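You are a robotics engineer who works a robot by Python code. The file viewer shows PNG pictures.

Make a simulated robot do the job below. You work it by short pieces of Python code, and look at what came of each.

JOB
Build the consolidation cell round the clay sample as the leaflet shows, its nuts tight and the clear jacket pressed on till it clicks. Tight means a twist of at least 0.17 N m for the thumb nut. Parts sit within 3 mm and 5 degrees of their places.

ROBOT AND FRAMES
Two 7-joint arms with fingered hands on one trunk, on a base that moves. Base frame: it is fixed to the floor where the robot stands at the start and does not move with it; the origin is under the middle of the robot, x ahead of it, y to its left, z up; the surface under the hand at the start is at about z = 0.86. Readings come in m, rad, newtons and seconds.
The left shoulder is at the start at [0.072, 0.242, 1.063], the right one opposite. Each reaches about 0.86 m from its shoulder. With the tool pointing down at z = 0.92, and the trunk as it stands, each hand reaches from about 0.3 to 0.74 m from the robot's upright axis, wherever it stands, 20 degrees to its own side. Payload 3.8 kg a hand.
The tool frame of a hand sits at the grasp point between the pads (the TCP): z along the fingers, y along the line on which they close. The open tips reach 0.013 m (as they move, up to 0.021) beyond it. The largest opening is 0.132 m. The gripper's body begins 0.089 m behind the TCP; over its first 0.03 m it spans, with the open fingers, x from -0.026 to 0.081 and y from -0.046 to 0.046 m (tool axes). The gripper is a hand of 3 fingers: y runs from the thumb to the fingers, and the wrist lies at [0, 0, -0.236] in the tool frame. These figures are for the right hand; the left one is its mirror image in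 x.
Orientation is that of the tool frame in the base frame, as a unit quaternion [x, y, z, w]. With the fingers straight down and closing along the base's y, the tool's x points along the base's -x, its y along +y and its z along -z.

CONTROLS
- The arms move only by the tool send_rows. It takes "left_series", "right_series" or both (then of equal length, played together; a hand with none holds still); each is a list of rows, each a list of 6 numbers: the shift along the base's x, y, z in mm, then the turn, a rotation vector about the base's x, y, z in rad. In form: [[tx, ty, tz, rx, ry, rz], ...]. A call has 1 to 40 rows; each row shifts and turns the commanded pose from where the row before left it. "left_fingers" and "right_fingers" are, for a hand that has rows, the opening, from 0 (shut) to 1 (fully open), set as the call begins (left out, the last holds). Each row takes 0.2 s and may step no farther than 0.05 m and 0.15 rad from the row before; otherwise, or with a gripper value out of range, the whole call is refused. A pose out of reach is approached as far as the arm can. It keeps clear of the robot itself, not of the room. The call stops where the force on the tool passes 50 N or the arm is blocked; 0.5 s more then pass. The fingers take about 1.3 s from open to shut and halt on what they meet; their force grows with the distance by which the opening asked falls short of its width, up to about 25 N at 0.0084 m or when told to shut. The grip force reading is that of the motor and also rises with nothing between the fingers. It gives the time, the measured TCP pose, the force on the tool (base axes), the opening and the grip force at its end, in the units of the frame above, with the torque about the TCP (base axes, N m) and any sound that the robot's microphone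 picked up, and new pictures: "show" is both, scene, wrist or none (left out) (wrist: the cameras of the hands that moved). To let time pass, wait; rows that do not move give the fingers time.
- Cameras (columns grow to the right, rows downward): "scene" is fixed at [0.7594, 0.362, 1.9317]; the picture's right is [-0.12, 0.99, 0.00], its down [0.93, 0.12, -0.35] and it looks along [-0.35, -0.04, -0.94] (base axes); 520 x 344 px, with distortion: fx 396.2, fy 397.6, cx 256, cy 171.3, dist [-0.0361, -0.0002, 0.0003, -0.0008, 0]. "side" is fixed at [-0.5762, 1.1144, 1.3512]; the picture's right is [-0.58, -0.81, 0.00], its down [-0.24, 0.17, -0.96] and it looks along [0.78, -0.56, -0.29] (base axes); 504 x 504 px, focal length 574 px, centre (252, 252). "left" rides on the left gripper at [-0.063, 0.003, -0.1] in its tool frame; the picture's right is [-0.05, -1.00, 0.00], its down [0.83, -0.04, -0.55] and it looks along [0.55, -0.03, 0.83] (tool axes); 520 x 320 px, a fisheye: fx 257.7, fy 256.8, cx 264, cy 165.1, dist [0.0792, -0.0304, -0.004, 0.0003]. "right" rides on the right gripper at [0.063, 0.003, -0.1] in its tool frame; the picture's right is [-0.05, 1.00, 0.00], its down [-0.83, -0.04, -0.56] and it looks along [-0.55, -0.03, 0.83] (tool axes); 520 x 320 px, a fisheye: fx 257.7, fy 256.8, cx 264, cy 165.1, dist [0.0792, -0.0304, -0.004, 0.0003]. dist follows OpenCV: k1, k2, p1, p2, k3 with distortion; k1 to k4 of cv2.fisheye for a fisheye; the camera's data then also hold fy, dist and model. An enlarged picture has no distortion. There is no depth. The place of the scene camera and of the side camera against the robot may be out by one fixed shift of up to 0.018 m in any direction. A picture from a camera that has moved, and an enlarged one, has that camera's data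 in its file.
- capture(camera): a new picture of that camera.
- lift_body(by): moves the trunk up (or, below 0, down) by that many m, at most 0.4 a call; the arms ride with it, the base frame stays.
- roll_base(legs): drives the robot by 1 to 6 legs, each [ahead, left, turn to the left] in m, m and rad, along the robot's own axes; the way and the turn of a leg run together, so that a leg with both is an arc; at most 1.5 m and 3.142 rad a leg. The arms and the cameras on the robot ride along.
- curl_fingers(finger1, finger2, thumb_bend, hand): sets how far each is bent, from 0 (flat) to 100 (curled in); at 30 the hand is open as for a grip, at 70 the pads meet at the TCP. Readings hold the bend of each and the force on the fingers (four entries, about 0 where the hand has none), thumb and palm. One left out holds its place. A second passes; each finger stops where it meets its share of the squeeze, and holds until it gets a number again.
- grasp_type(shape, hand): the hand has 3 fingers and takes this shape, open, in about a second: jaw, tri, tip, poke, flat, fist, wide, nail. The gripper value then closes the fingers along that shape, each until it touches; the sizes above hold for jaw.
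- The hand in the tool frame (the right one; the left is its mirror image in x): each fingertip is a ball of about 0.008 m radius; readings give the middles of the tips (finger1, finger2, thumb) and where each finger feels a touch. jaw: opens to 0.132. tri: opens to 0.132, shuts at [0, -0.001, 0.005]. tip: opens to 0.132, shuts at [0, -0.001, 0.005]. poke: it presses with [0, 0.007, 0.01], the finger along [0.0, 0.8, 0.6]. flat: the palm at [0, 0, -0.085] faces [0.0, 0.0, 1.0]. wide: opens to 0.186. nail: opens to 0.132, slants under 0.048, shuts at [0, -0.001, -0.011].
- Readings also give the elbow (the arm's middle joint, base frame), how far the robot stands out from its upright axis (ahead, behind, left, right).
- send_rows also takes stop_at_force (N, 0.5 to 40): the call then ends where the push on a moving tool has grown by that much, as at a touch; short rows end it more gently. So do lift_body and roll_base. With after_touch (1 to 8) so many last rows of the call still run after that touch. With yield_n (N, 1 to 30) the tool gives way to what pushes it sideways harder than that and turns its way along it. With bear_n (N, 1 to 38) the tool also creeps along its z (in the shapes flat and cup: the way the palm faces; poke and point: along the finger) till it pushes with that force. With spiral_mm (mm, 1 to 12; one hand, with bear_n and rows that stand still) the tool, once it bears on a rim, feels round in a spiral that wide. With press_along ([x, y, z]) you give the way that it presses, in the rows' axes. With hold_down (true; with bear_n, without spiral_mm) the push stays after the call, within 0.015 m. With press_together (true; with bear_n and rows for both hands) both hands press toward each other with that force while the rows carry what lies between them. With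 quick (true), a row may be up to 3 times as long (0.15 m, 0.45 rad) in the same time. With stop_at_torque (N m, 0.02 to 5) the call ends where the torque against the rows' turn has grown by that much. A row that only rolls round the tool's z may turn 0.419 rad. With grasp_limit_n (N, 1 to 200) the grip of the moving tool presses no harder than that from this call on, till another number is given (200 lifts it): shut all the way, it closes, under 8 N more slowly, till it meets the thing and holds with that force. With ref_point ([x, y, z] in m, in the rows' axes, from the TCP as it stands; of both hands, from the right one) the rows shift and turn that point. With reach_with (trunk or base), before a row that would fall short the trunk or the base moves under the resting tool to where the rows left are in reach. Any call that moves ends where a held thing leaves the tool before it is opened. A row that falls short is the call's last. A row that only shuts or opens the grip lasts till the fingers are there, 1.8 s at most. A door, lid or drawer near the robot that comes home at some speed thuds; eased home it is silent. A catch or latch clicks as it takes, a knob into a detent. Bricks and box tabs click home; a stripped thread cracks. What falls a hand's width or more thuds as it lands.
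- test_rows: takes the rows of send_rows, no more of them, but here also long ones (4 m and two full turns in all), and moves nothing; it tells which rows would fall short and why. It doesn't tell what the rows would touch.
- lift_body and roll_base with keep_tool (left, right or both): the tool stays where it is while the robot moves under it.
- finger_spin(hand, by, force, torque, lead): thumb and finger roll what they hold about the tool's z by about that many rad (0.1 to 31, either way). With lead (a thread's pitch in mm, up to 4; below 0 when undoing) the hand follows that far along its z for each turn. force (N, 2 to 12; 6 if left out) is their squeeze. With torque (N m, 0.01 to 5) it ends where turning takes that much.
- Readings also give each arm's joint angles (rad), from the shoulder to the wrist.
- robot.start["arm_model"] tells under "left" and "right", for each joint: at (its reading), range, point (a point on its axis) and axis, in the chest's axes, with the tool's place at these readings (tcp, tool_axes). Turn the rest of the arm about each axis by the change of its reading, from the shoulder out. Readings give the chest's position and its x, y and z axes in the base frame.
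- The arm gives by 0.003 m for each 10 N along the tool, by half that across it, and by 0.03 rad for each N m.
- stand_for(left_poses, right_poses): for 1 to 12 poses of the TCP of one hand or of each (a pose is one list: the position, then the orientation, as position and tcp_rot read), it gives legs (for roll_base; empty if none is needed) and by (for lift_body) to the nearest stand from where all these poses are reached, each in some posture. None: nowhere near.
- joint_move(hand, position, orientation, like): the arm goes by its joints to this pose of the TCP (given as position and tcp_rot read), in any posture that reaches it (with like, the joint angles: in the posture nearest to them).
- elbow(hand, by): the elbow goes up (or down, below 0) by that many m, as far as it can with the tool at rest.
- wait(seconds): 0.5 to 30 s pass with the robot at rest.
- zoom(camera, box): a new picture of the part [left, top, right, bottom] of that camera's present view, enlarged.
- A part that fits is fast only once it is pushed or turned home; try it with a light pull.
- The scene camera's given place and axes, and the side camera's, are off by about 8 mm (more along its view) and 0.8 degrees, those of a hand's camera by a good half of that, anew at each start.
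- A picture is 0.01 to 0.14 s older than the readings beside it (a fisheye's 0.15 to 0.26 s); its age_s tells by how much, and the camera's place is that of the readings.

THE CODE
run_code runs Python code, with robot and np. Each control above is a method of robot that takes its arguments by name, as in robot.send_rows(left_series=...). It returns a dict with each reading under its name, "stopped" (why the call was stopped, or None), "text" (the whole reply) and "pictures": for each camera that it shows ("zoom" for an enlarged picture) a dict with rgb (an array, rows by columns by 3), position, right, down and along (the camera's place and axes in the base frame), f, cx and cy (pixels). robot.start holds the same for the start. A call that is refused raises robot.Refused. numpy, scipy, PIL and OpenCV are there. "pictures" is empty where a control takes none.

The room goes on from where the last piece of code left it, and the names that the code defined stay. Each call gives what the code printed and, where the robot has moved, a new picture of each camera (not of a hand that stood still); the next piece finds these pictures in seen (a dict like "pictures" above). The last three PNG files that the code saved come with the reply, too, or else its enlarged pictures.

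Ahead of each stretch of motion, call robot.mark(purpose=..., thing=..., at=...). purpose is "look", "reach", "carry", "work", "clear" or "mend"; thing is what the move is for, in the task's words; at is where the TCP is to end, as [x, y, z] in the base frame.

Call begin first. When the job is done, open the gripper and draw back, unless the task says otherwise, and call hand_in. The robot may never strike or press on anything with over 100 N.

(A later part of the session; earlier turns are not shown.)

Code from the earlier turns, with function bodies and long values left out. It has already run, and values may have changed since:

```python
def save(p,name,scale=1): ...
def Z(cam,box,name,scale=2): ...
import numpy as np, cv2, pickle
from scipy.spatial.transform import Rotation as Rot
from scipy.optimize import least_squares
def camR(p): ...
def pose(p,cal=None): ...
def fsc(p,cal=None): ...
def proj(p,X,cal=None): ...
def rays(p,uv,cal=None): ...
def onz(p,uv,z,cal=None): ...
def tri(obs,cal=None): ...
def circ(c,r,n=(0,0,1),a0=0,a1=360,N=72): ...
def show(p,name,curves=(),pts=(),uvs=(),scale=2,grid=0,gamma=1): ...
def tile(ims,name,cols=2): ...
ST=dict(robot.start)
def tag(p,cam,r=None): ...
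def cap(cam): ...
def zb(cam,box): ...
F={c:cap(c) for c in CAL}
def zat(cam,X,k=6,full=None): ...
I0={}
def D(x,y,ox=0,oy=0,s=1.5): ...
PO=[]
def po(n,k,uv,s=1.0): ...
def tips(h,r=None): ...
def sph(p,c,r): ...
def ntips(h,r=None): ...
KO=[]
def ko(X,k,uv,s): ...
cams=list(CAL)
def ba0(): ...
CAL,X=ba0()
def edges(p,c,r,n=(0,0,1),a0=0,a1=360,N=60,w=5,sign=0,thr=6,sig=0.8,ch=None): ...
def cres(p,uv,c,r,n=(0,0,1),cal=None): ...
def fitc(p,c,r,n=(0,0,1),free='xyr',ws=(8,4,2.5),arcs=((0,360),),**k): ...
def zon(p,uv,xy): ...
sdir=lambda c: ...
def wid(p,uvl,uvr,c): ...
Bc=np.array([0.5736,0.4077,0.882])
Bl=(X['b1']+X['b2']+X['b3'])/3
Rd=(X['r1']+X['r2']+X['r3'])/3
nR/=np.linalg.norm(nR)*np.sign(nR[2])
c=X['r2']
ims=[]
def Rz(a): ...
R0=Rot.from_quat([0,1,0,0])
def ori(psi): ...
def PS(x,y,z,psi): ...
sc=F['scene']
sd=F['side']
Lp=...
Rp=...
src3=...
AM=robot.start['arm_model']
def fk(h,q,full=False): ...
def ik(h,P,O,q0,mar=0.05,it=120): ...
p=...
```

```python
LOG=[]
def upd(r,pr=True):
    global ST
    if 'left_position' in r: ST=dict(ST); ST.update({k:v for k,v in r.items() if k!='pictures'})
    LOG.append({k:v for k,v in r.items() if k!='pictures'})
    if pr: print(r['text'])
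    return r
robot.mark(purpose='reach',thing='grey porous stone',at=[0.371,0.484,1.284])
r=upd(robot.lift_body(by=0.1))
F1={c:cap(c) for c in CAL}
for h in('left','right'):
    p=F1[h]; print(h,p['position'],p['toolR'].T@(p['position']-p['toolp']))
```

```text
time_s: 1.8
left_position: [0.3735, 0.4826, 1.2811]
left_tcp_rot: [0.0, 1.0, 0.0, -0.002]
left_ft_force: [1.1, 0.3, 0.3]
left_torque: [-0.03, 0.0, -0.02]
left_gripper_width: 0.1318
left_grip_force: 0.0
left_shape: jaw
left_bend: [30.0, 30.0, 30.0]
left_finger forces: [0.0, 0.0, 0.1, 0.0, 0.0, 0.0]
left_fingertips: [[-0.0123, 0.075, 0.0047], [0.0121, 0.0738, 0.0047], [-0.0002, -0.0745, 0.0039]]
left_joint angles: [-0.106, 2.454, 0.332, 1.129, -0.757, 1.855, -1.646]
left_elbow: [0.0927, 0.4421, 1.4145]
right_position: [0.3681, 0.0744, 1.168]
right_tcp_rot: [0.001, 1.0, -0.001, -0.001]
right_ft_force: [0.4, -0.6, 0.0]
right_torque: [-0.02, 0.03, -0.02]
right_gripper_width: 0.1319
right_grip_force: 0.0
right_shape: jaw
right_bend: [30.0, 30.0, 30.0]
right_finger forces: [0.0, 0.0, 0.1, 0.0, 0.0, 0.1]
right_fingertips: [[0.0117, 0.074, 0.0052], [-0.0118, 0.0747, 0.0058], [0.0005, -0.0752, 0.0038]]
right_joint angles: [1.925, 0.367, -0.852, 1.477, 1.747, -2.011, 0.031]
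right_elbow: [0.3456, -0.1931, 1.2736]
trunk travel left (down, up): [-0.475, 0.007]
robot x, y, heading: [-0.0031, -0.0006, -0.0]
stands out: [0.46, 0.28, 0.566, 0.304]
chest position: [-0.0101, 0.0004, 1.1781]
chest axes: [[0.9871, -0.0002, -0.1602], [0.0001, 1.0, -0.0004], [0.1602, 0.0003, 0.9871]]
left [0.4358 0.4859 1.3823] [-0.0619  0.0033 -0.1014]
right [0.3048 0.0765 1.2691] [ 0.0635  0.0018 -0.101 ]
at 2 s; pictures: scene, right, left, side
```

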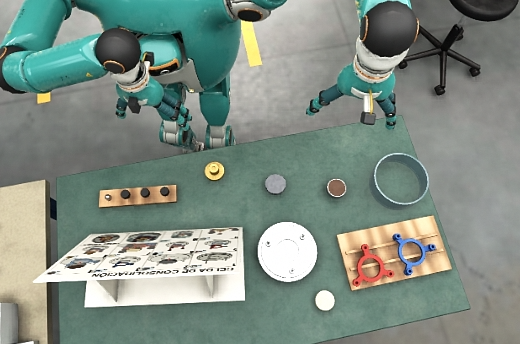

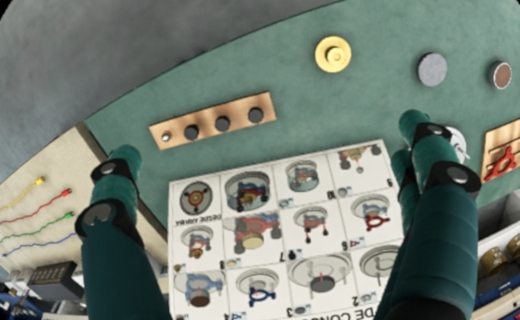

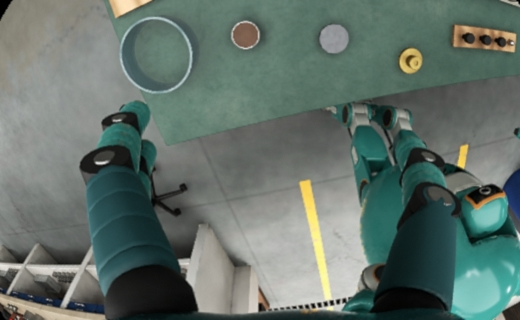

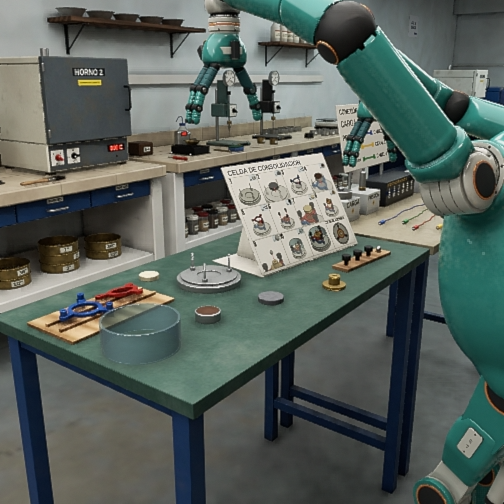

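```python
p=zb('side',[380,200,504,400]); im1=show(p,None,grid=50,scale=1.4,curves=[np.array([[x,-0.2,0.86],[x,0.2,0.86]]) for x in(0.0,0.05,0.1,0.15)]+[np.array([[-0.1,y,0.86],[0.2,y,0.86]]) for y in(0,0.1,0.2)])
p=zb('scene',[110,20,290,160]); im2=show(p,None,grid=50,scale=1.4,curves=[np.array([[x,-0.2,0.86],[x,0.2,0.86]]) for x in(0.0,0.05,0.1,0.15)]+[np.array([[-0.1,y,0.86],[0.2,y,0.86]]) for y in(0,0.1,0.2)])
p=zb('left',[320,80,520,300]); im3=show(p,None,grid=50,scale=1.4,curves=[np.array([[x,-0.2,0.86],[x,0.2,0.86]]) for x in(0.0,0.05,0.1,0.15)]+[np.array([[-0.1,y,0.86],[0.2,y,0.86]]) for y in(0,0.1,0.2)])
tile([im1,im2,im3],'a.png',3)
def chest(st=None):
    st=st or ST; return np.array(st['chest position']),np.array(st['chest axes']).T
for h in('left','right'):
    c,Rc=chest(); P,O=fk(h,ST[h+'_joint angles']); print(h,c+Rc@P,ST[h+'_position'],F1[h]['position']-(c+Rc@P))
import itertools
def reach_margin(h,ps,stand):
    x,y,hd=stand; Rb=Rz(hd).as_matrix(); c=np.array([x,y,0])+Rb@np.array([-0.007,0,1.178]); Rc=Rb@Rot.from_euler('y',9.2,degrees=True).as_matrix()
    sh=c+Rc@np.array([0.02,0.23 if h=='left' else -0.23,0.0])
    return [round(float(np.linalg.norm(np.array(p[:3])+[0,0,0.236]-sh)),3) for p in ps]
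for st in[(0.075,0.375,15),(0.09,0.30,18),(0.10,0.28,10),(0.11,0.25,18),(0.08,0.35,5),(0.06,0.40,0)]:
    print(st,'edge',round(0.3287-0.952*st[0]-0.305*st[1],3),reach_margin('left',Lp,st),reach_margin('right',Rp+[PS(.6875,.517,.875,0)],st))
```

```text
left [0.3718 0.4826 1.2829] [0.3735, 0.4826, 1.2811] [0.064  0.0033 0.0994]
right [0.3666 0.0723 1.1679] [0.3681, 0.0744, 1.168] [-0.0618  0.0042  0.1012]
(0.075, 0.375, 15) edge 0.143 [0.438, 0.58, 0.581, 0.531, 0.364, 0.569, 0.668, 0.334] [0.327, 0.434, 0.228, 0.548, 0.482, 0.497, 0.653]
(0.09, 0.3, 18) edge 0.152 [0.397, 0.556, 0.556, 0.553, 0.354, 0.575, 0.66, 0.362] [0.286, 0.373, 0.221, 0.565, 0.508, 0.516, 0.675]
(0.1, 0.28, 10) edge 0.148 [0.354, 0.513, 0.513, 0.522, 0.314, 0.537, 0.618, 0.334] [0.304, 0.376, 0.252, 0.599, 0.544, 0.55, 0.709]
(0.11, 0.25, 18) edge 0.148 [0.36, 0.528, 0.529, 0.557, 0.339, 0.567, 0.641, 0.373] [0.265, 0.331, 0.23, 0.581, 0.532, 0.534, 0.693]
(0.08, 0.35, 5) edge 0.146 [0.391, 0.532, 0.532, 0.494, 0.317, 0.525, 0.621, 0.299] [0.351, 0.443, 0.265, 0.595, 0.53, 0.544, 0.7]
(0.06, 0.4, 0) edge 0.15 [0.421, 0.55, 0.55, 0.481, 0.329, 0.523, 0.628, 0.283] [0.401, 0.502, 0.299, 0.608, 0.536, 0.556, 0.709]
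at 2 s; pictures: none, as the robot has not moved
```

View /workdir/runs/start0/a.png

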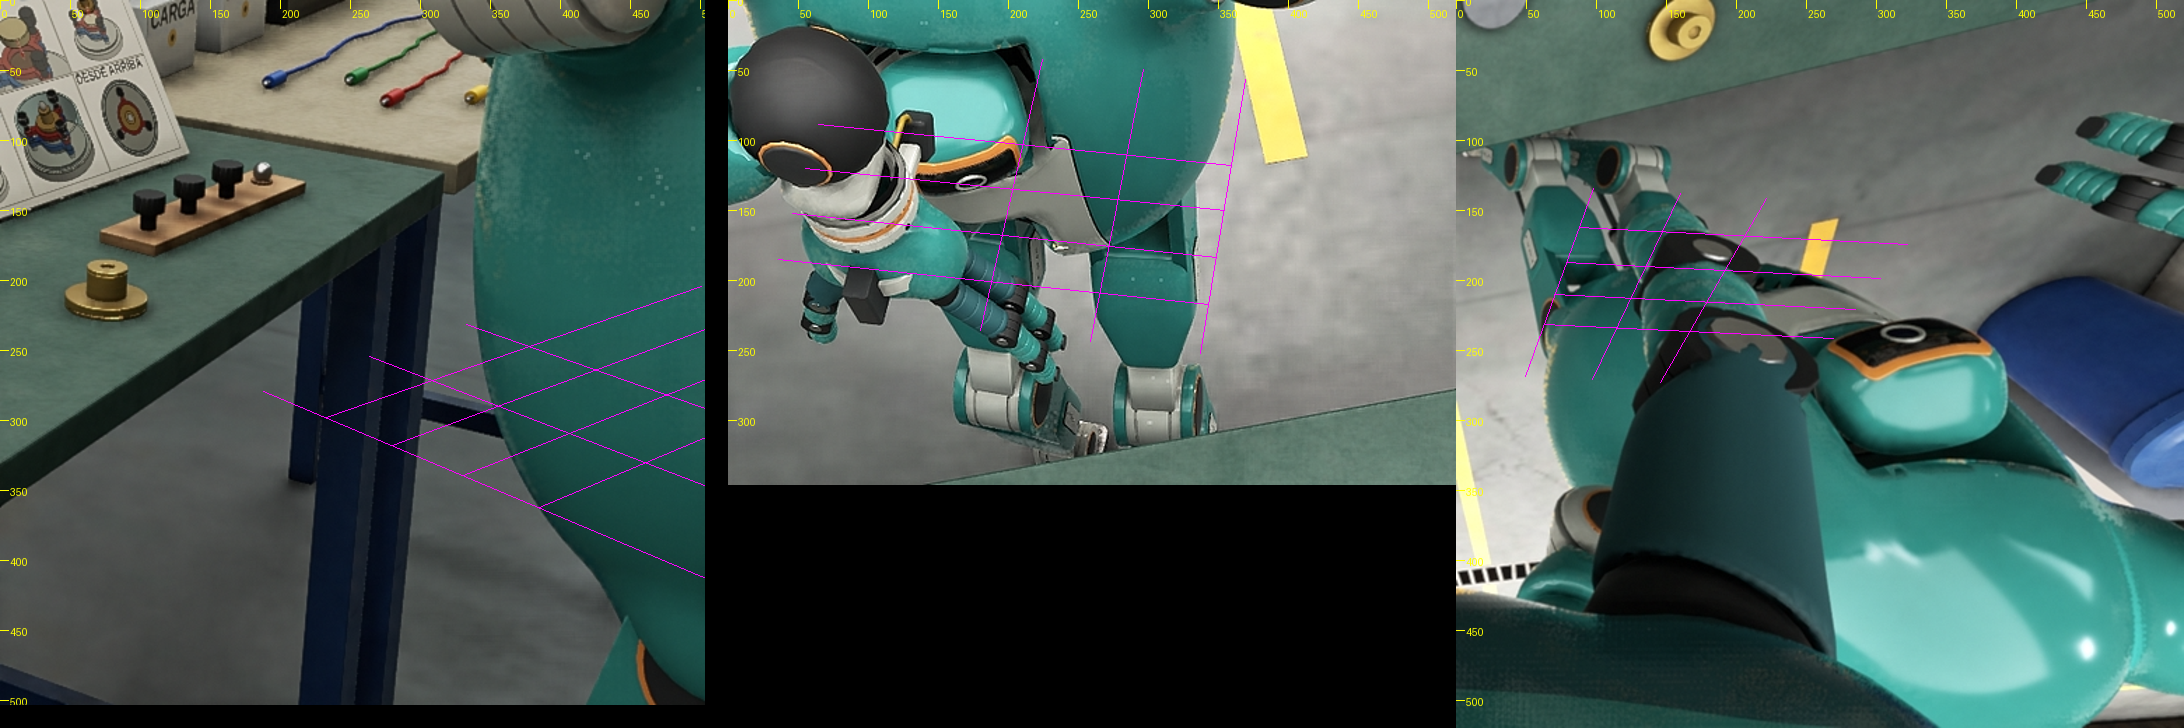

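```python
rng=np.random.default_rng(0)
def chest_at(stand):
    x,y,hd=stand; Rb=Rz(hd).as_matrix(); return np.array([x,y,0])+Rb@np.array([-0.007,0,1.178]), Rb@Rot.from_euler('y',9.2,degrees=True).as_matrix()
def solve(h,ps,ch,n=6,q0=None):
    c,Rc=ch; P=Rc.T@(np.array(ps[:3])-c); O=Rc.T@Rot.from_quat(ps[3:]).as_matrix(); rg=np.array(AM[h]['range']); best=None
    for k in range(n):
        q=np.array(q0 if q0 is not None else ST[h+'_joint angles']) if k==0 else np.array(AM[h]['at'])+rng.normal(0,0.7,7)
        q,e=ik(h,P,O,q,mar=0.02)
        if best is None or e<best[1]: best=(q,e)
        if e<5e-4: break
    return best
Rp2=[PS(.453,.051,.89,180),PS(.486,-.11,.885,180),PS(.367,.176,.885,180),PS(.625,.424,.94,200),PS(.625,.424,.98,200),PS(.574,.408,.97,200)]
for st in[(0.105,0.29,10),(0.10,0.31,10),(0.11,0.27,12),(0.09,0.34,8),(0.12,0.25,12),(0.09,0.30,18)]:
    ch=chest_at(st)
    L=[solve('left',p,ch) for p in Lp]; R=[solve('right',p,ch) for p in Rp2]
    print(st,'edge',round(0.3287-0.952*st[0]-0.305*st[1],3)); print('  L',[(round(e*1000),round(q[3],2)) for q,e in L]); print('  R',[(round(e*1000),round(q[3],2)) for q,e in R])
```

```text
(0.105, 0.29, 10) edge 0.14
  L [(140, np.float64(2.42)), (0, np.float64(1.51)), (0, np.float64(1.52)), (0, np.float64(1.52)), (22, np.float64(2.27)), (0, np.float64(1.41)), (199, np.float64(1.77)), (0, np.float64(2.22))]
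  R [(35, np.float64(2.47)), (0, np.float64(2.09)), (17, np.float64(2.49)), (0, np.float64(1.01)), (0, np.float64(1.01)), (0, np.float64(1.34))]
(0.1, 0.31, 10) edge 0.139
  L [(156, np.float64(2.42)), (187, np.float64(2.05)), (0, np.float64(1.46)), (0, np.float64(1.53)), (0, np.float64(2.33)), (0, np.float64(1.41)), (0, np.float64(0.74)), (0, np.float64(2.24))]
  R [(0, np.float64(2.37)), (0, np.float64(2.06)), (22, np.float64(2.49)), (0, np.float64(1.07)), (0, np.float64(1.07)), (0, np.float64(1.39))]
(0.11, 0.27, 12) edge 0.142
  L [(0, np.float64(2.18)), (0, np.float64(1.51)), (0, np.float64(1.52)), (0, np.float64(1.44)), (0, np.float64(2.33)), (97, np.float64(1.67)), (0, np.float64(0.76)), (0, np.float64(2.16))]
  R [(0, np.float64(2.45)), (0, np.float64(2.14)), (16, np.float64(2.49)), (0, np.float64(1.0)), (0, np.float64(1.0)), (0, np.float64(1.33))]
(0.09, 0.34, 8) edge 0.139
  L [(0, np.float64(2.03)), (0, np.float64(1.38)), (0, np.float64(1.41)), (0, np.float64(1.57)), (0, np.float64(2.31)), (0, np.float64(1.41)), (0, np.float64(0.69)), (0, np.float64(2.28))]
  R [(0, np.float64(2.3)), (0, np.float64(1.92)), (15, np.float64(2.49)), (0, np.float64(1.08)), (0, np.float64(1.08)), (0, np.float64(1.41))]
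(0.12, 0.25, 12) edge 0.138
  L [(0, np.float64(2.25)), (0, np.float64(1.58)), (0, np.float64(1.59)), (0, np.float64(1.44)), (0, np.float64(2.36)), (85, np.float64(1.64)), (0, np.float64(0.86)), (0, np.float64(2.2))]
  R [(0, np.float64(2.46)), (0, np.float64(2.26)), (15, np.float64(2.49)), (0, np.float64(0.95)), (0, np.float64(0.95)), (0, np.float64(1.29))]
(0.09, 0.3, 18) edge 0.152
  L [(0, np.float64(1.98)), (0, np.float64(1.23)), (0, np.float64(1.25)), (0, np.float64(1.28)), (0, np.float64(2.19)), (0, np.float64(1.14)), (18, np.float64(0.05)), (0, np.float64(2.05))]
  R [(0, np.float64(2.45)), (0, np.float64(2.07)), (35, np.float64(2.49)), (0, np.float64(1.2)), (0, np.float64(1.2)), (0, np.float64(1.49))]
at 2 s; pictures: none, as the robot has not moved
```

```python
I1={}
for n,Xq in[('stone',X['stone']),('sample',X['sample']),('cap',X['cap']),('n1',X['n1']),('n3',X['n3'])]:
    I1[n,'right']=zat('right',Xq,5,F1['right'])
for n,Xq in[('stone',X['stone']),('sample',X['sample']),('cap',X['cap'])]:
    I1[n,'left']=zat('left',Xq,5,F1['left'])
I1['jacket','left']=zat('left',[0.344,0.70,0.90],3,F1['left'])
th=np.radians(8); d=np.array([0.085,0.355])-np.array(ST['robot x, y, heading'][:2])
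leg=[float(d@[np.cos(th),np.sin(th)]),float(d@[-np.sin(th),np.cos(th)]),0.0]
robot.mark(purpose='reach',thing='grey porous stone',at=[0.442,0.481,1.168])
r=upd(robot.roll_base(legs=[[0,0,float(th)],leg]))
F2={c:cap(c) for c in CAL}
for h in('left','right'):
    p=F2[h]; c,Rc=chest(); P,O=fk(h,ST[h+'_joint angles']); print(h,p['position'],p['toolR'].T@(p['position']-p['toolp']),p['toolR'].T@(p['position']-(c+Rc@P)))
```

```text
time_s: 6.3
left_position: [0.3867, 0.8811, 1.2832]
left_tcp_rot: [-0.073, 0.997, -0.001, 0.0]
left_ft_force: [0.7, 0.3, 0.9]
left_torque: [0.01, 0.0, 0.0]
left_gripper_width: 0.1318
left_grip_force: 0.2
left_shape: jaw
left_bend: [30.0, 30.0, 30.0]
left_finger forces: [0.0, 0.0, 0.1, 0.0, 0.0, 0.0]
left_fingertips: [[-0.0123, 0.075, 0.0047], [0.0121, 0.0738, 0.0047], [-0.0002, -0.0745, 0.0039]]
left_joint angles: [-0.103, 2.45, 0.332, 1.133, -0.759, 1.854, -1.644]
left_elbow: [0.1195, 0.8026, 1.4158]
right_position: [0.4398, 0.4735, 1.1695]
right_tcp_rot: [-0.071, 0.998, -0.001, -0.001]
right_ft_force: [-0.3, -0.3, 0.2]
right_torque: [0.02, -0.02, -0.01]
right_gripper_width: 0.1319
right_grip_force: 0.0
right_shape: jaw
right_bend: [30.0, 30.0, 30.0]
right_finger forces: [0.0, 0.0, 0.1, 0.0, 0.1, 0.1]
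right_fingertips: [[0.0117, 0.074, 0.0052], [-0.0118, 0.0747, 0.0058], [0.0005, -0.0752, 0.0038]]
right_joint angles: [1.927, 0.368, -0.852, 1.477, 1.751, -2.012, 0.031]
right_elbow: [0.4589, 0.2057, 1.2718]
trunk travel left (down, up): [-0.474, 0.007]
robot x, y, heading: [0.0894, 0.3511, 0.148]
stands out: [0.458, 0.28, 0.566, 0.304]
chest position: [0.0786, 0.3494, 1.1778]
chest axes: [[0.9773, 0.1406, -0.1583], [-0.1424, 0.9898, -0.0003], [0.1566, 0.0228, 0.9874]]
left [0.4496 0.8947 1.3819] [-0.0642  0.0041 -0.0987] [-0.0637  0.0039 -0.0992]
right [0.3774 0.4685 1.2692] [ 0.0627  0.0037 -0.0996] [ 0.0635  0.0035 -0.0999]
at 6 s; pictures: scene, right, left, side, 095_zoom.png, 096_zoom.png, 097_zoom.png
```

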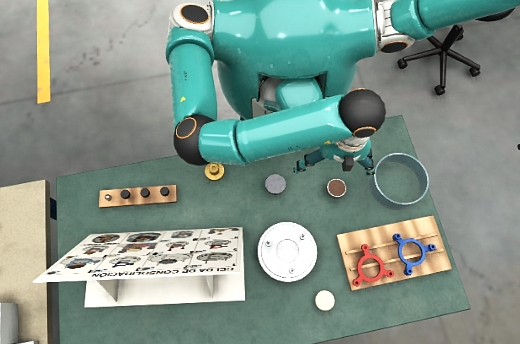

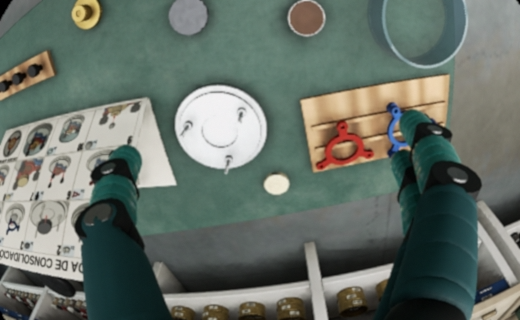

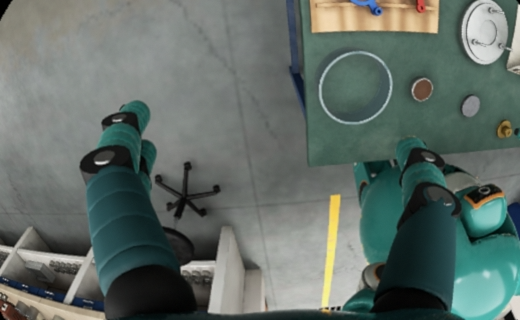

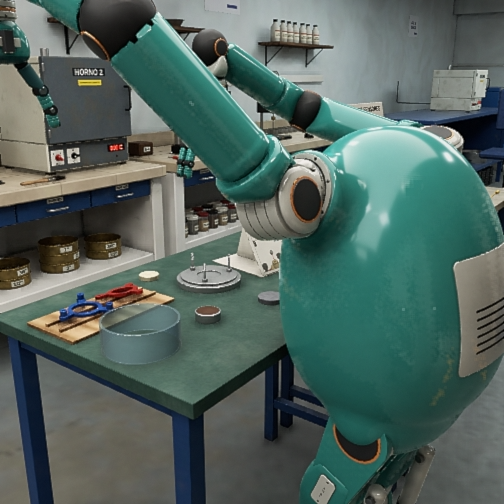

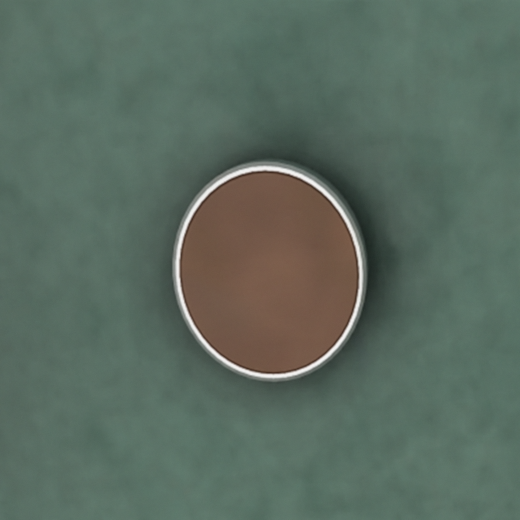

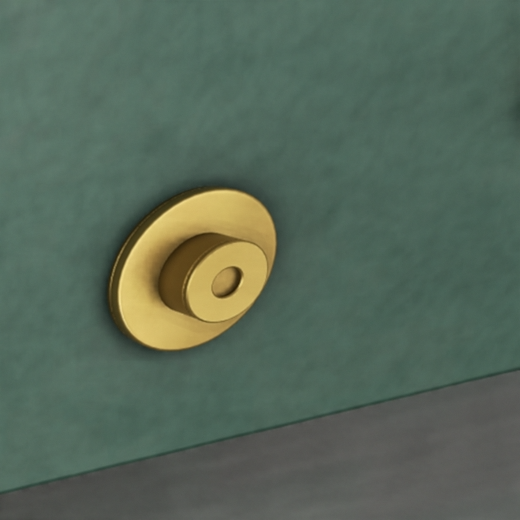

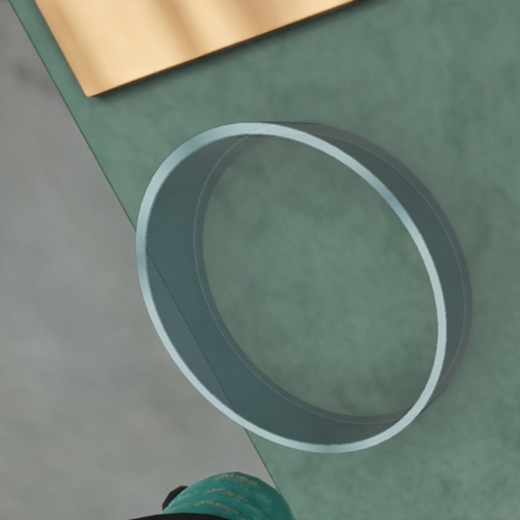

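```python
I2={}
Pp=dict(base=Bc,stone=X['stone'],sample=X['sample'],pale=np.array([0.6875,0.5168,0.872]),red=Rd,cap=X['cap'],jacket=np.array([0.3443,0.70,0.915]),blue=Bl)
for n,k in[('base',3),('stone',6),('sample',6),('pale',6),('red',4),('cap',6),('jacket',3)]: I2[n,'right']=zat('right',Pp[n],k,F2['right'])
for n,k in[('base',5),('stone',6),('sample',6),('red',6),('blue',6),('jacket',3.5)]: I2[n,'left']=zat('left',Pp[n],k,F2['left'])
def model_curves():
    return [circ(Bc,0.031),circ(Bc,0.0695),circ(X['stone'],0.0295),circ(X['sample'],0.025),circ(Pp['pale'],0.0245),circ(Pp['jacket'],0.0712),circ(Rd,0.0257,nR),circ(np.r_[Bl[:2],0.8835],0.028),circ(X['cap'],0.0055)]
ks=[('base','right'),('stone','right'),('red','right'),('pale','right'),('base','left'),('sample','left'),('blue','left'),('jacket','left')]
tile([show(I2[k],None,grid=50,scale=1,curves=model_curves(),pts=[X[n] for n in('sA','sB','sC','b1','b2','b3','r1','r2','r3')]) for k in ks],'a.png',4)
```

```text
at 6 s; pictures: none, as the robot has not moved
```

View /workdir/runs/start0/a.png

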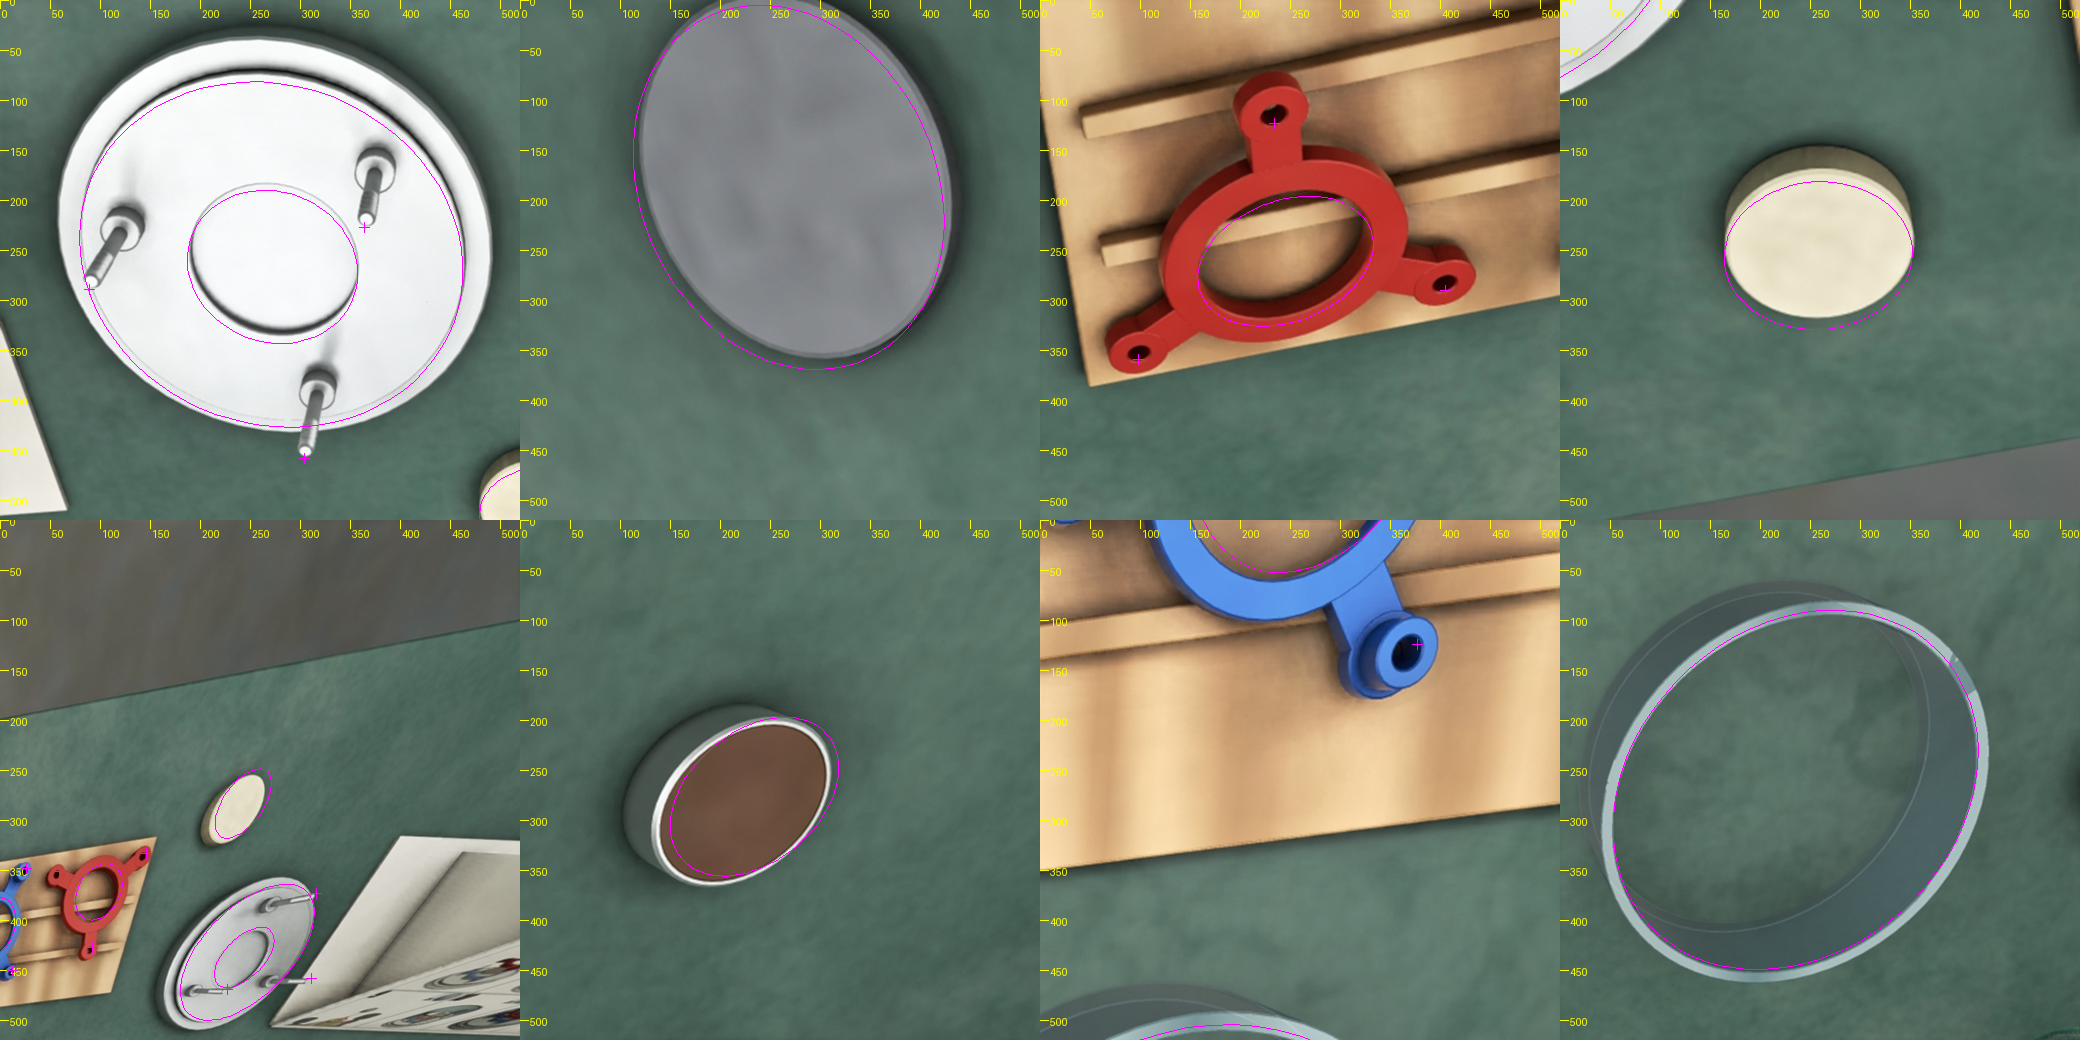

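```python
src4=r'''
def pose(p,cal=None):
    cal=CAL if cal is None else cal
    R=camR(p); t=np.array(p['position'],float)
    e=cal[p['cam']]
    if p['cam'] in('scene','side'):
        return t+e[:3], Rot.from_rotvec(e[3:6]).as_matrix()@R
    T=p['toolR']
    t=t+T@e[:3]; R=T@Rot.from_rotvec(e[3:6]).as_matrix()@T.T@R
    k=epk(p)
    if k in cal: g=cal[k]; t=t+g[:3]; R=Rot.from_rotvec(g[3:6]).as_matrix()@R
    if p.get('pre') and 'odo' in cal:
        o=cal['odo']; Q=Rot.from_rotvec([0,0,o[2]]).as_matrix(); t=Q@t+np.array([o[0],o[1],0]); R=Q@R
    return t,R
def epk(p): return (p['cam'],)+tuple(np.round(p['position'],4))
def blob(p,uv,rad=8,dark=False):
    a=np.asarray(p['rgb']).astype(float).sum(2); uv=np.array(uv,float)
    Y,Xx=np.mgrid[:a.shape[0],:a.shape[1]]
    for _ in range(4):
        m=(Xx-uv[0])**2+(Y-uv[1])**2<rad**2; v=(-a if dark else a)[m]; w=np.clip(v-(v.max()+v.min())/2,0,None)
        uv=np.array([w@Xx[m],w@Y[m]])/w.sum()
    return uv
'''
open('lib.py','a').write(src4); exec(src4)
for Dd in(I0,I1,F,F1):
    for p in Dd.values(): p['pre']=True
PO=[o for o in PO if o[0] not in('stone','sample')]
GEO=dict(stone=(0.0297,0.871),sample=(0.025,0.880),pale=(0.0246,0.8715),jacket=(0.0712,0.915))
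ims=[]
def addc(n,p,c,r,nn=(0,0,1),sg=0.7,**k):
    cc,rr,uv,e=fitc(p,c,r,nn,**k); print(n,p['cam'],cc,round(rr,4),len(uv),round(e,2))
    ims.append(show(p,None,uvs=[uv],scale=0.75)); 
    if len(uv)>25: PO.append((n,p,proj(p,cc)[0],sg))
red=lambda a:a[...,0]-a[...,1]
for Dd in(I0,I1,I2):
    for (n,cam),p in Dd.items():
        if n=='sample': addc(n,p,np.r_[X['sample'][:2],0.88],0.025,ws=(18,6,3),ch=red,sign=-1,thr=2)
        if n=='stone' and cam!='side': addc(n,p,np.r_[X['stone'][:2],0.871],0.0297,ws=(16,6,3),sign=-1,ch=lambda a:a[...,2],sg=1)
        if n=='pale' and cam!='side': addc(n,p,np.r_[Pp['pale'][:2],0.8715],0.0246,ws=(14,6,3),sign=-1,sg=1)
po('stone',('stone','side'),D(384,1128,0,756),1.5); po('pale',('red','side'),D(640,977.5,0,756),1.5)
tile(ims,'a.png',5)
p=I2['base','right']
for n,uv in[('sA',(92,282)),('sB',(366,219)),('sC',(305,451))]: po(n,p,uv,1)
p=I2['red','right']
for n,uv in[('r1',(233.5,113.5)),('r2',(405,282.5)),('r3',(99.5,353))]: po(n,p,uv,1)
po('b1',I2['blue','left'],(367.5,132),1.5)
tile([show(I1[k],None,grid=50,scale=1,pts=[X['cap'],X['n1'],X['n2'],X['n3'],X['ball']]) for k in[('cap','right'),('n1','right'),('n3','right'),('cap','left')]]+[show(I2['cap','right'],None,grid=50,scale=1),show(I2['red','left'],None,grid=50,scale=1)],'b.png',3)
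```

```text
stone scene [0.3871 0.3564 0.871 ] 0.0295 72 0.18
sample scene [0.3807 0.5292 0.88  ] 0.0249 72 0.11
sample side [0.3805 0.5292 0.88  ] 0.0249 72 0.23
pale scene [0.6875 0.5169 0.8715] 0.0246 72 0.07
stone left [0.3864 0.3561 0.871 ] 0.0295 72 0.38
sample left [0.3802 0.5284 0.88  ] 0.0248 72 0.11
stone right [0.3872 0.3556 0.871 ] 0.0296 65 0.33
stone right [0.392 0.359 0.871] 0.0298 67 0.41
sample right [0.3864 0.5333 0.88  ] 0.025 70 0.47
stone left [0.3885 0.3563 0.871 ] 0.0295 68 0.34
sample left [0.3823 0.5282 0.88  ] 0.0247 72 0.13
stone right [0.3849 0.3576 0.871 ] 0.0296 61 0.12
sample right [0.379  0.5292 0.88  ] 0.0247 72 0.15
pale right [0.6835 0.5166 0.8715] 0.0245 72 0.1
stone left [0.3845 0.3589 0.871 ] 0.0296 72 0.43
sample left [0.3787 0.5317 0.88  ] 0.0248 72 0.14
at 6 s; pictures: a.png, b.png
```

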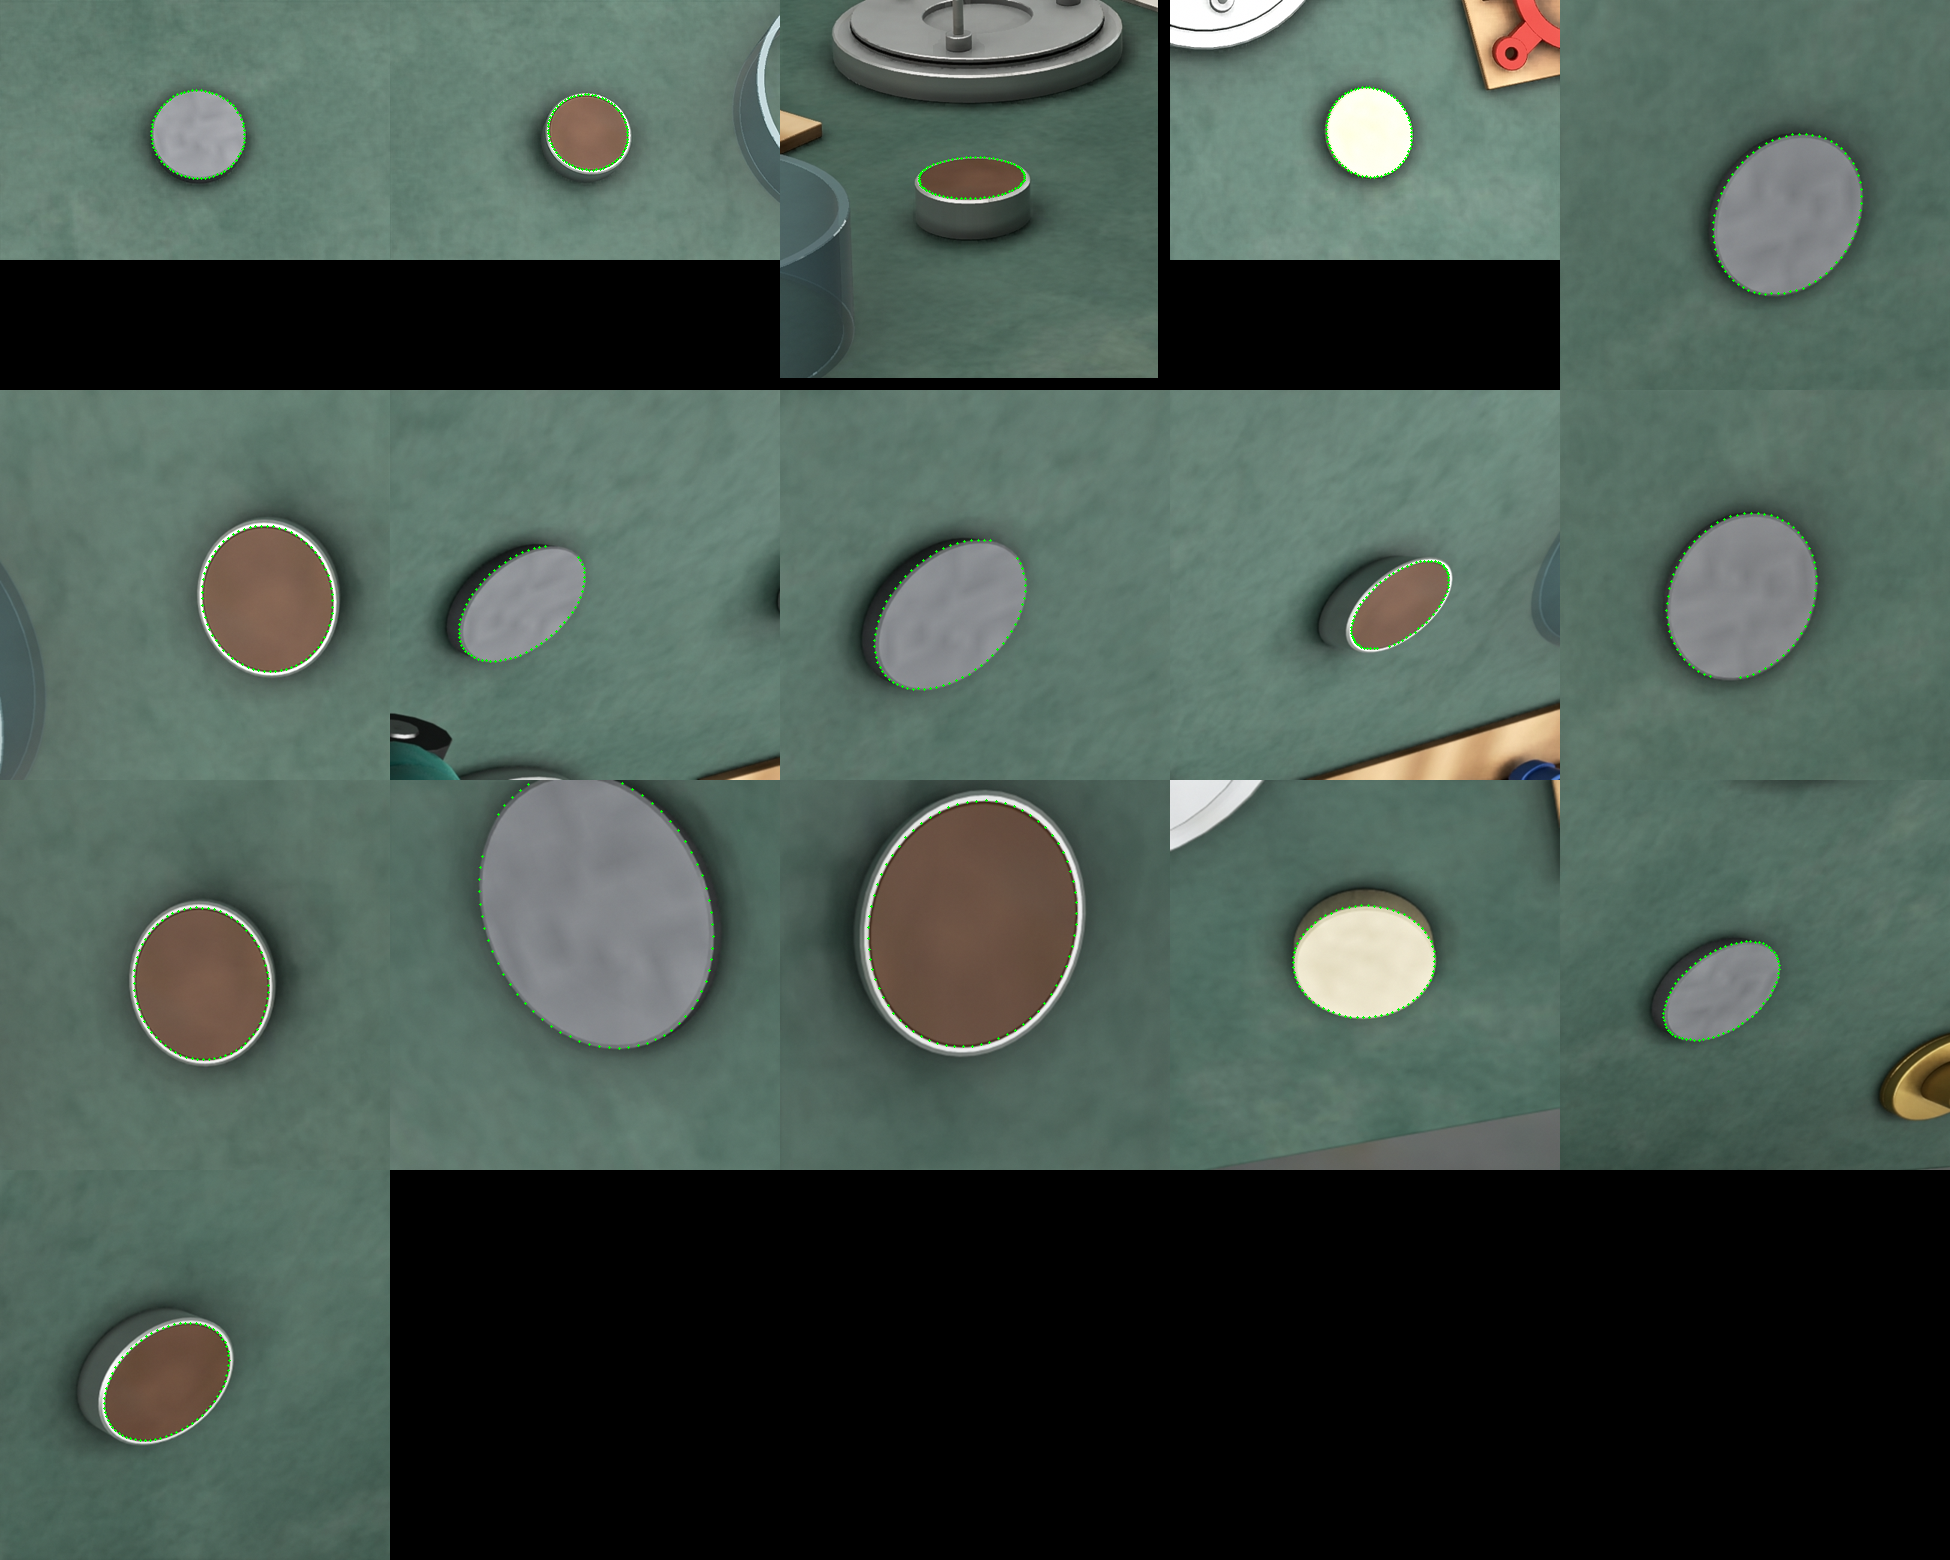

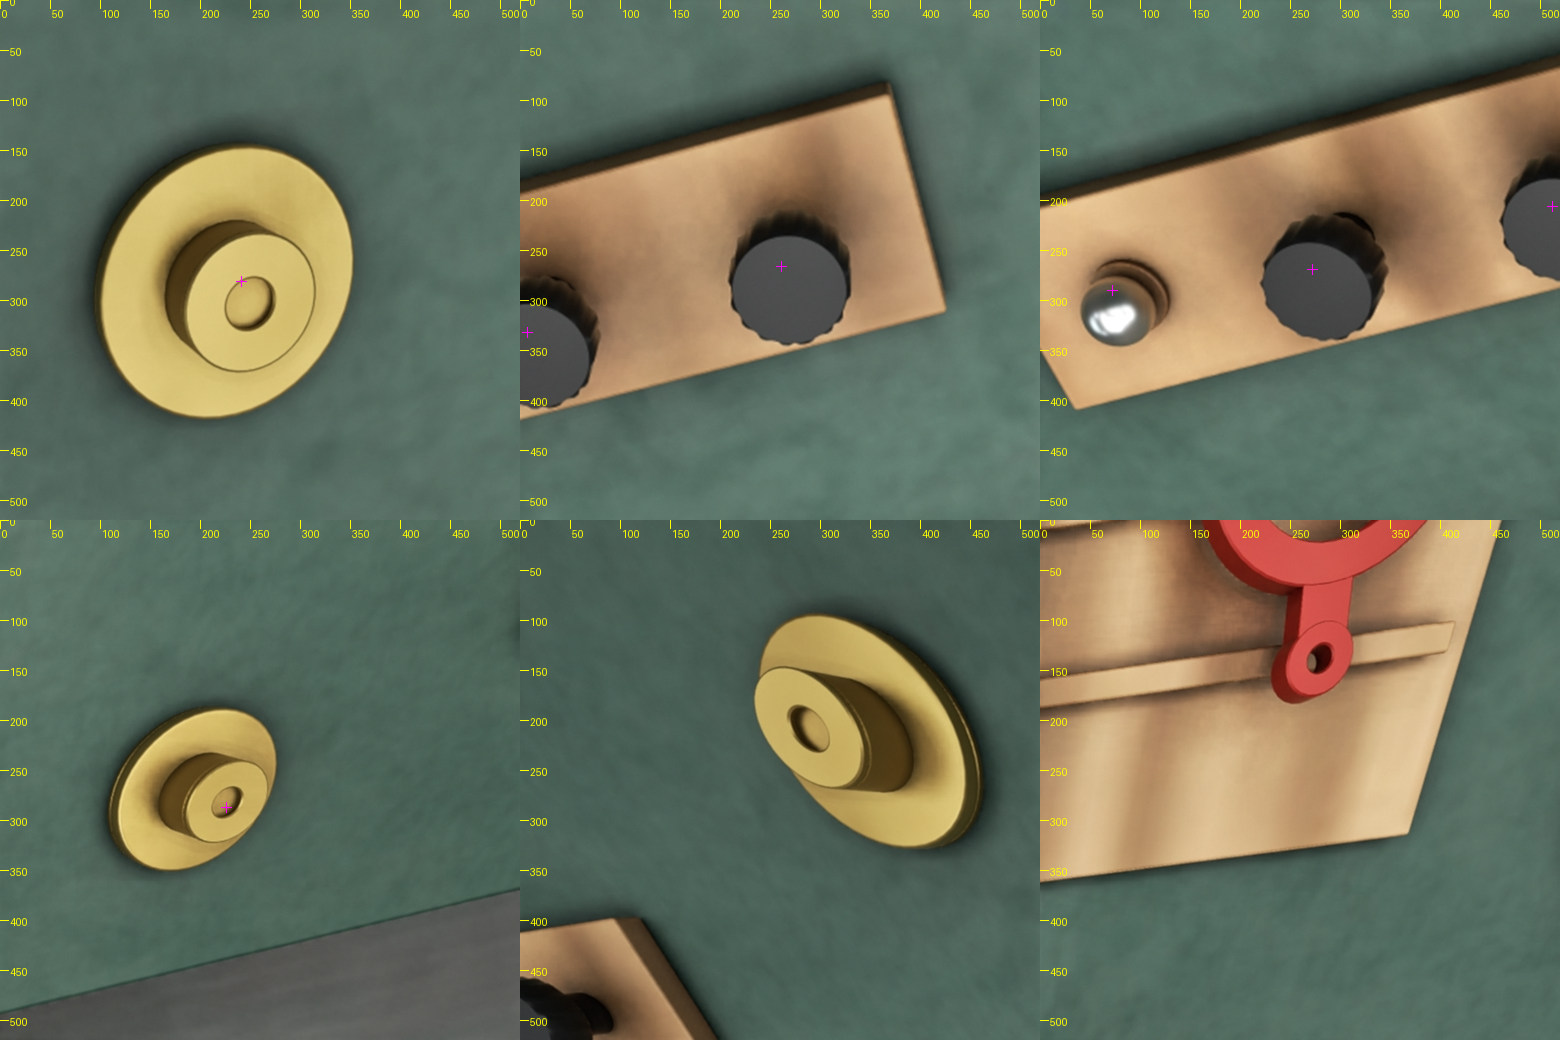

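```python
po('cap',I1['cap','right'],(250,303.5),1); po('cap',I1['cap','left'],(227.5,282),1); po('cap',I2['cap','right'],(288.5,208.5),1); po('r1',I2['red','left'],(280,138.5),1.5)
po('n1',I1['n1','right'],(269.5,290.5),1.5); po('n3',I1['n3','right'],(277,291.5),1.5); po('ball',I1['n3','right'],(76,311),1.5); po('nb1',I1['n1','right'],(371,93),2); po('nb2',I1['n1','right'],(425,311),2)
for h in('left','right'): print(h,F1[h]['position'],I1['stone',h]['position'],F1[h]['along'],I1['stone',h]['along'],'|',F2[h]['position'],I2['stone',h]['position'],F2[h]['along'],I2['stone',h]['along'])
# fingertips seen by own camera: kept in the tool frame
KT=[(o[1]['toolR'].T@(o[0]-o[1]['toolp']),)+o[1:] for o in KO if o[1]['cam'] in('left','right')]
KO=[o for o in KO if o[1]['cam'] in('scene','side')]
MOUNT=dict(left=np.array([-0.063,0.0033,-0.1]),right=np.array([0.063,0.0033,-0.1]))
CT=dict(left=np.array([[-0.0531,-0.9986,0],[0.8315,-0.0442,-0.5537],[0.5529,-0.0294,0.8327]]).T,right=np.array([[-0.0531,0.9986,0],[-0.8315,-0.0442,-0.5537],[-0.5529,-0.0294,0.8327]]).T)
def toolpic(p):
    q=dict(p); h=p['cam']; q['position']=MOUNT[h]; q['right'],q['down'],q['along']=CT[h].T; q['toolR']=np.eye(3); q['pre']=False; return q
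def ba(st=0.001,sr=0.003,odo=(0.004,0.004,0.008),verbose=True,extra=None):
    names=sorted({o[0] for o in PO}); eps=sorted({epk(o[1]) for o in PO if o[1]['cam'] in('left','right')})
    X0=[X[n] if n in X else tri([(o[1],o[2]) for o in PO if o[0]==n])[0] for n in names]
    x0=np.r_[np.concatenate([CAL[c] for c in cams]),CAL.get('odo',np.zeros(3)),np.concatenate([CAL.get(e,np.zeros(6)) for e in eps]),np.concatenate(X0)]
    ne=len(eps); KTp=[(Y,toolpic(p),uv,s) for Y,p,uv,s in KT]
    G={}
    for n,p,uv,s in PO: G.setdefault(id(p),[p,[],[],[]]); g=G[id(p)]; g[1].append(n); g[2].append(uv); g[3].append(s)
    def un(x):
        cal={c:x[7*i:7*i+7] for i,c in enumerate(cams)}; cal['odo']=x[28:31]
        for i,e in enumerate(eps): cal[e]=x[31+6*i:37+6*i]
        return cal,{n:x[31+6*ne+3*i:34+6*ne+3*i] for i,n in enumerate(names)}
    def res(x):
        cal,Xx=un(x); r=[]
        for p,ns,uv,s in G.values(): r.append(((proj(p,np.array([Xx[n] for n in ns]),cal)-np.array(uv))/np.array(s)[:,None]).ravel())
        o=cal['odo']; Q=Rot.from_rotvec([0,0,o[2]]).as_matrix()
        for Y,p,uv,s in KO: r.append((proj(p,Q@Y+[o[0],o[1],0] if p.get('pre') else Y,cal)[0]-uv)/s)
        for Y,p,uv,s in KTp: r.append((proj(p,Y,cal)[0]-uv)/s)
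        for c in cams:
            f=c in('scene','side'); r+=[cal[c][:3]/(0.012 if f else 0.005),cal[c][3:6]/(0.01 if f else 0.007),[cal[c][6]/0.002]]
        r.append(o/np.array(odo))
        for e in eps: r+=[cal[e][:3]/st,cal[e][3:]/sr]
        for g in(('sA','sB','sC'),('b1','b2','b3'),('n1','n2','n3'),('nb1','nb2','nb3')):
            r.append([(Xx[g[0]][2]-Xx[g[1]][2])/0.0002,(Xx[g[0]][2]-Xx[g[2]][2])/0.0002])
        if extra: r.append(extra(Xx))
        return np.concatenate(r)
    s=least_squares(res,x0,x_scale=0.001,loss='soft_l1',f_scale=2,max_nfev=25); cal,Xx=un(s.x)
    print('cost',round(s.cost,1),'n',len(s.fun)-len(x0))
    if verbose:
        for n,p,uv,sg in PO:
            e=proj(p,Xx[n],cal)[0]-uv
            if np.abs(e).max()>2*sg: print('  out',n,p['cam'],e)
        for k in cal: print(k if isinstance(k,str) else (k[0],[float(v) for v in k[1:]]),(cal[k]*1000).round(1))
    return cal,Xx
X['pale']=Pp['pale']
cal,Xn=ba()
for n in Xn: print(n,Xn[n])
```

```text
left [0.4358 0.4859 1.3823] [0.4358 0.4859 1.3823] [-0.5571 -0.0299 -0.8299] [-0.5571 -0.0299 -0.8299] | [0.4496 0.8947 1.3819] [0.4496 0.8947 1.3819] [-0.5446 -0.1063 -0.8319] [-0.5446 -0.1063 -0.8319]
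right [0.3048 0.0765 1.2691] [0.3048 0.0765 1.2691] [ 0.5535 -0.0326 -0.8322] [ 0.5535 -0.0326 -0.8322] | [0.3774 0.4685 1.2692] [0.3774 0.4685 1.2692] [ 0.5515  0.048  -0.8328] [ 0.5515  0.048  -0.8328]
cost 33.3 n 132
scene [ -4.7  -3.   10.7 -11.   -1.8  -0.3  -0.1]
side [-10.2  -4.3   1.7  -3.7  -0.2   1.   -0.8]
left [  0.8   6.4 -10.3  -6.    5.5  -4.5  -1.6]
right [ 0.2 -1.  -2.9 -1.8  6.3 10.2  0.7]
odo [-0.8  1.2 -0.3]
('left', [0.4336, 0.4863, 1.2831]) [ 0.2  0.6  0.5  1.1 -0.4 -0.1]
('left', [0.4358, 0.4859, 1.3823]) [-0.4  0.5  1.   1.4  2.4 -0.2]
('left', [0.4496, 0.8947, 1.3819]) [ 0.1 -0.2  0.1 -0.3 -0.2  1.7]
('right', [0.3035, 0.0752, 1.1711]) [-0.2  0.4 -0.2  0.5  0.5 -0.9]
('right', [0.3048, 0.0765, 1.2691]) [-0.9 -0.3 -2.6 -0.9  7.1  0.1]
('right', [0.3774, 0.4685, 1.2692]) [ 0.   0.2  0.5  1.7 -2.1 -1. ]
b1 [0.5013 0.6973 0.8958]
b2 [0.519  0.7896 0.8957]
b3 [0.5893 0.728  0.8958]
ball [ 0.4852 -0.1088  0.8804]
cap [0.367  0.1772 0.891 ]
n1 [0.4529 0.0527 0.8988]
n2 [ 0.4636 -0.0011  0.8988]
n3 [ 0.4746 -0.0554  0.8988]
nb1 [0.4229 0.0751 0.8705]
nb2 [0.4714 0.0846 0.8705]
nb3 [ 0.4667 -0.1406  0.8706]
pale [0.6859 0.5176 0.8713]
r1 [0.5417 0.6116 0.8937]
r2 [0.5995 0.6834 0.8784]
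r3 [0.6322 0.5957 0.8778]
sA [0.5614 0.3558 0.9276]
sB [0.5325 0.4446 0.9275]
sC [0.6239 0.4251 0.9276]
sample [0.38   0.5296 0.8804]
stone [0.3862 0.3571 0.8717]
at 6 s; pictures: none, as the robot has not moved
```

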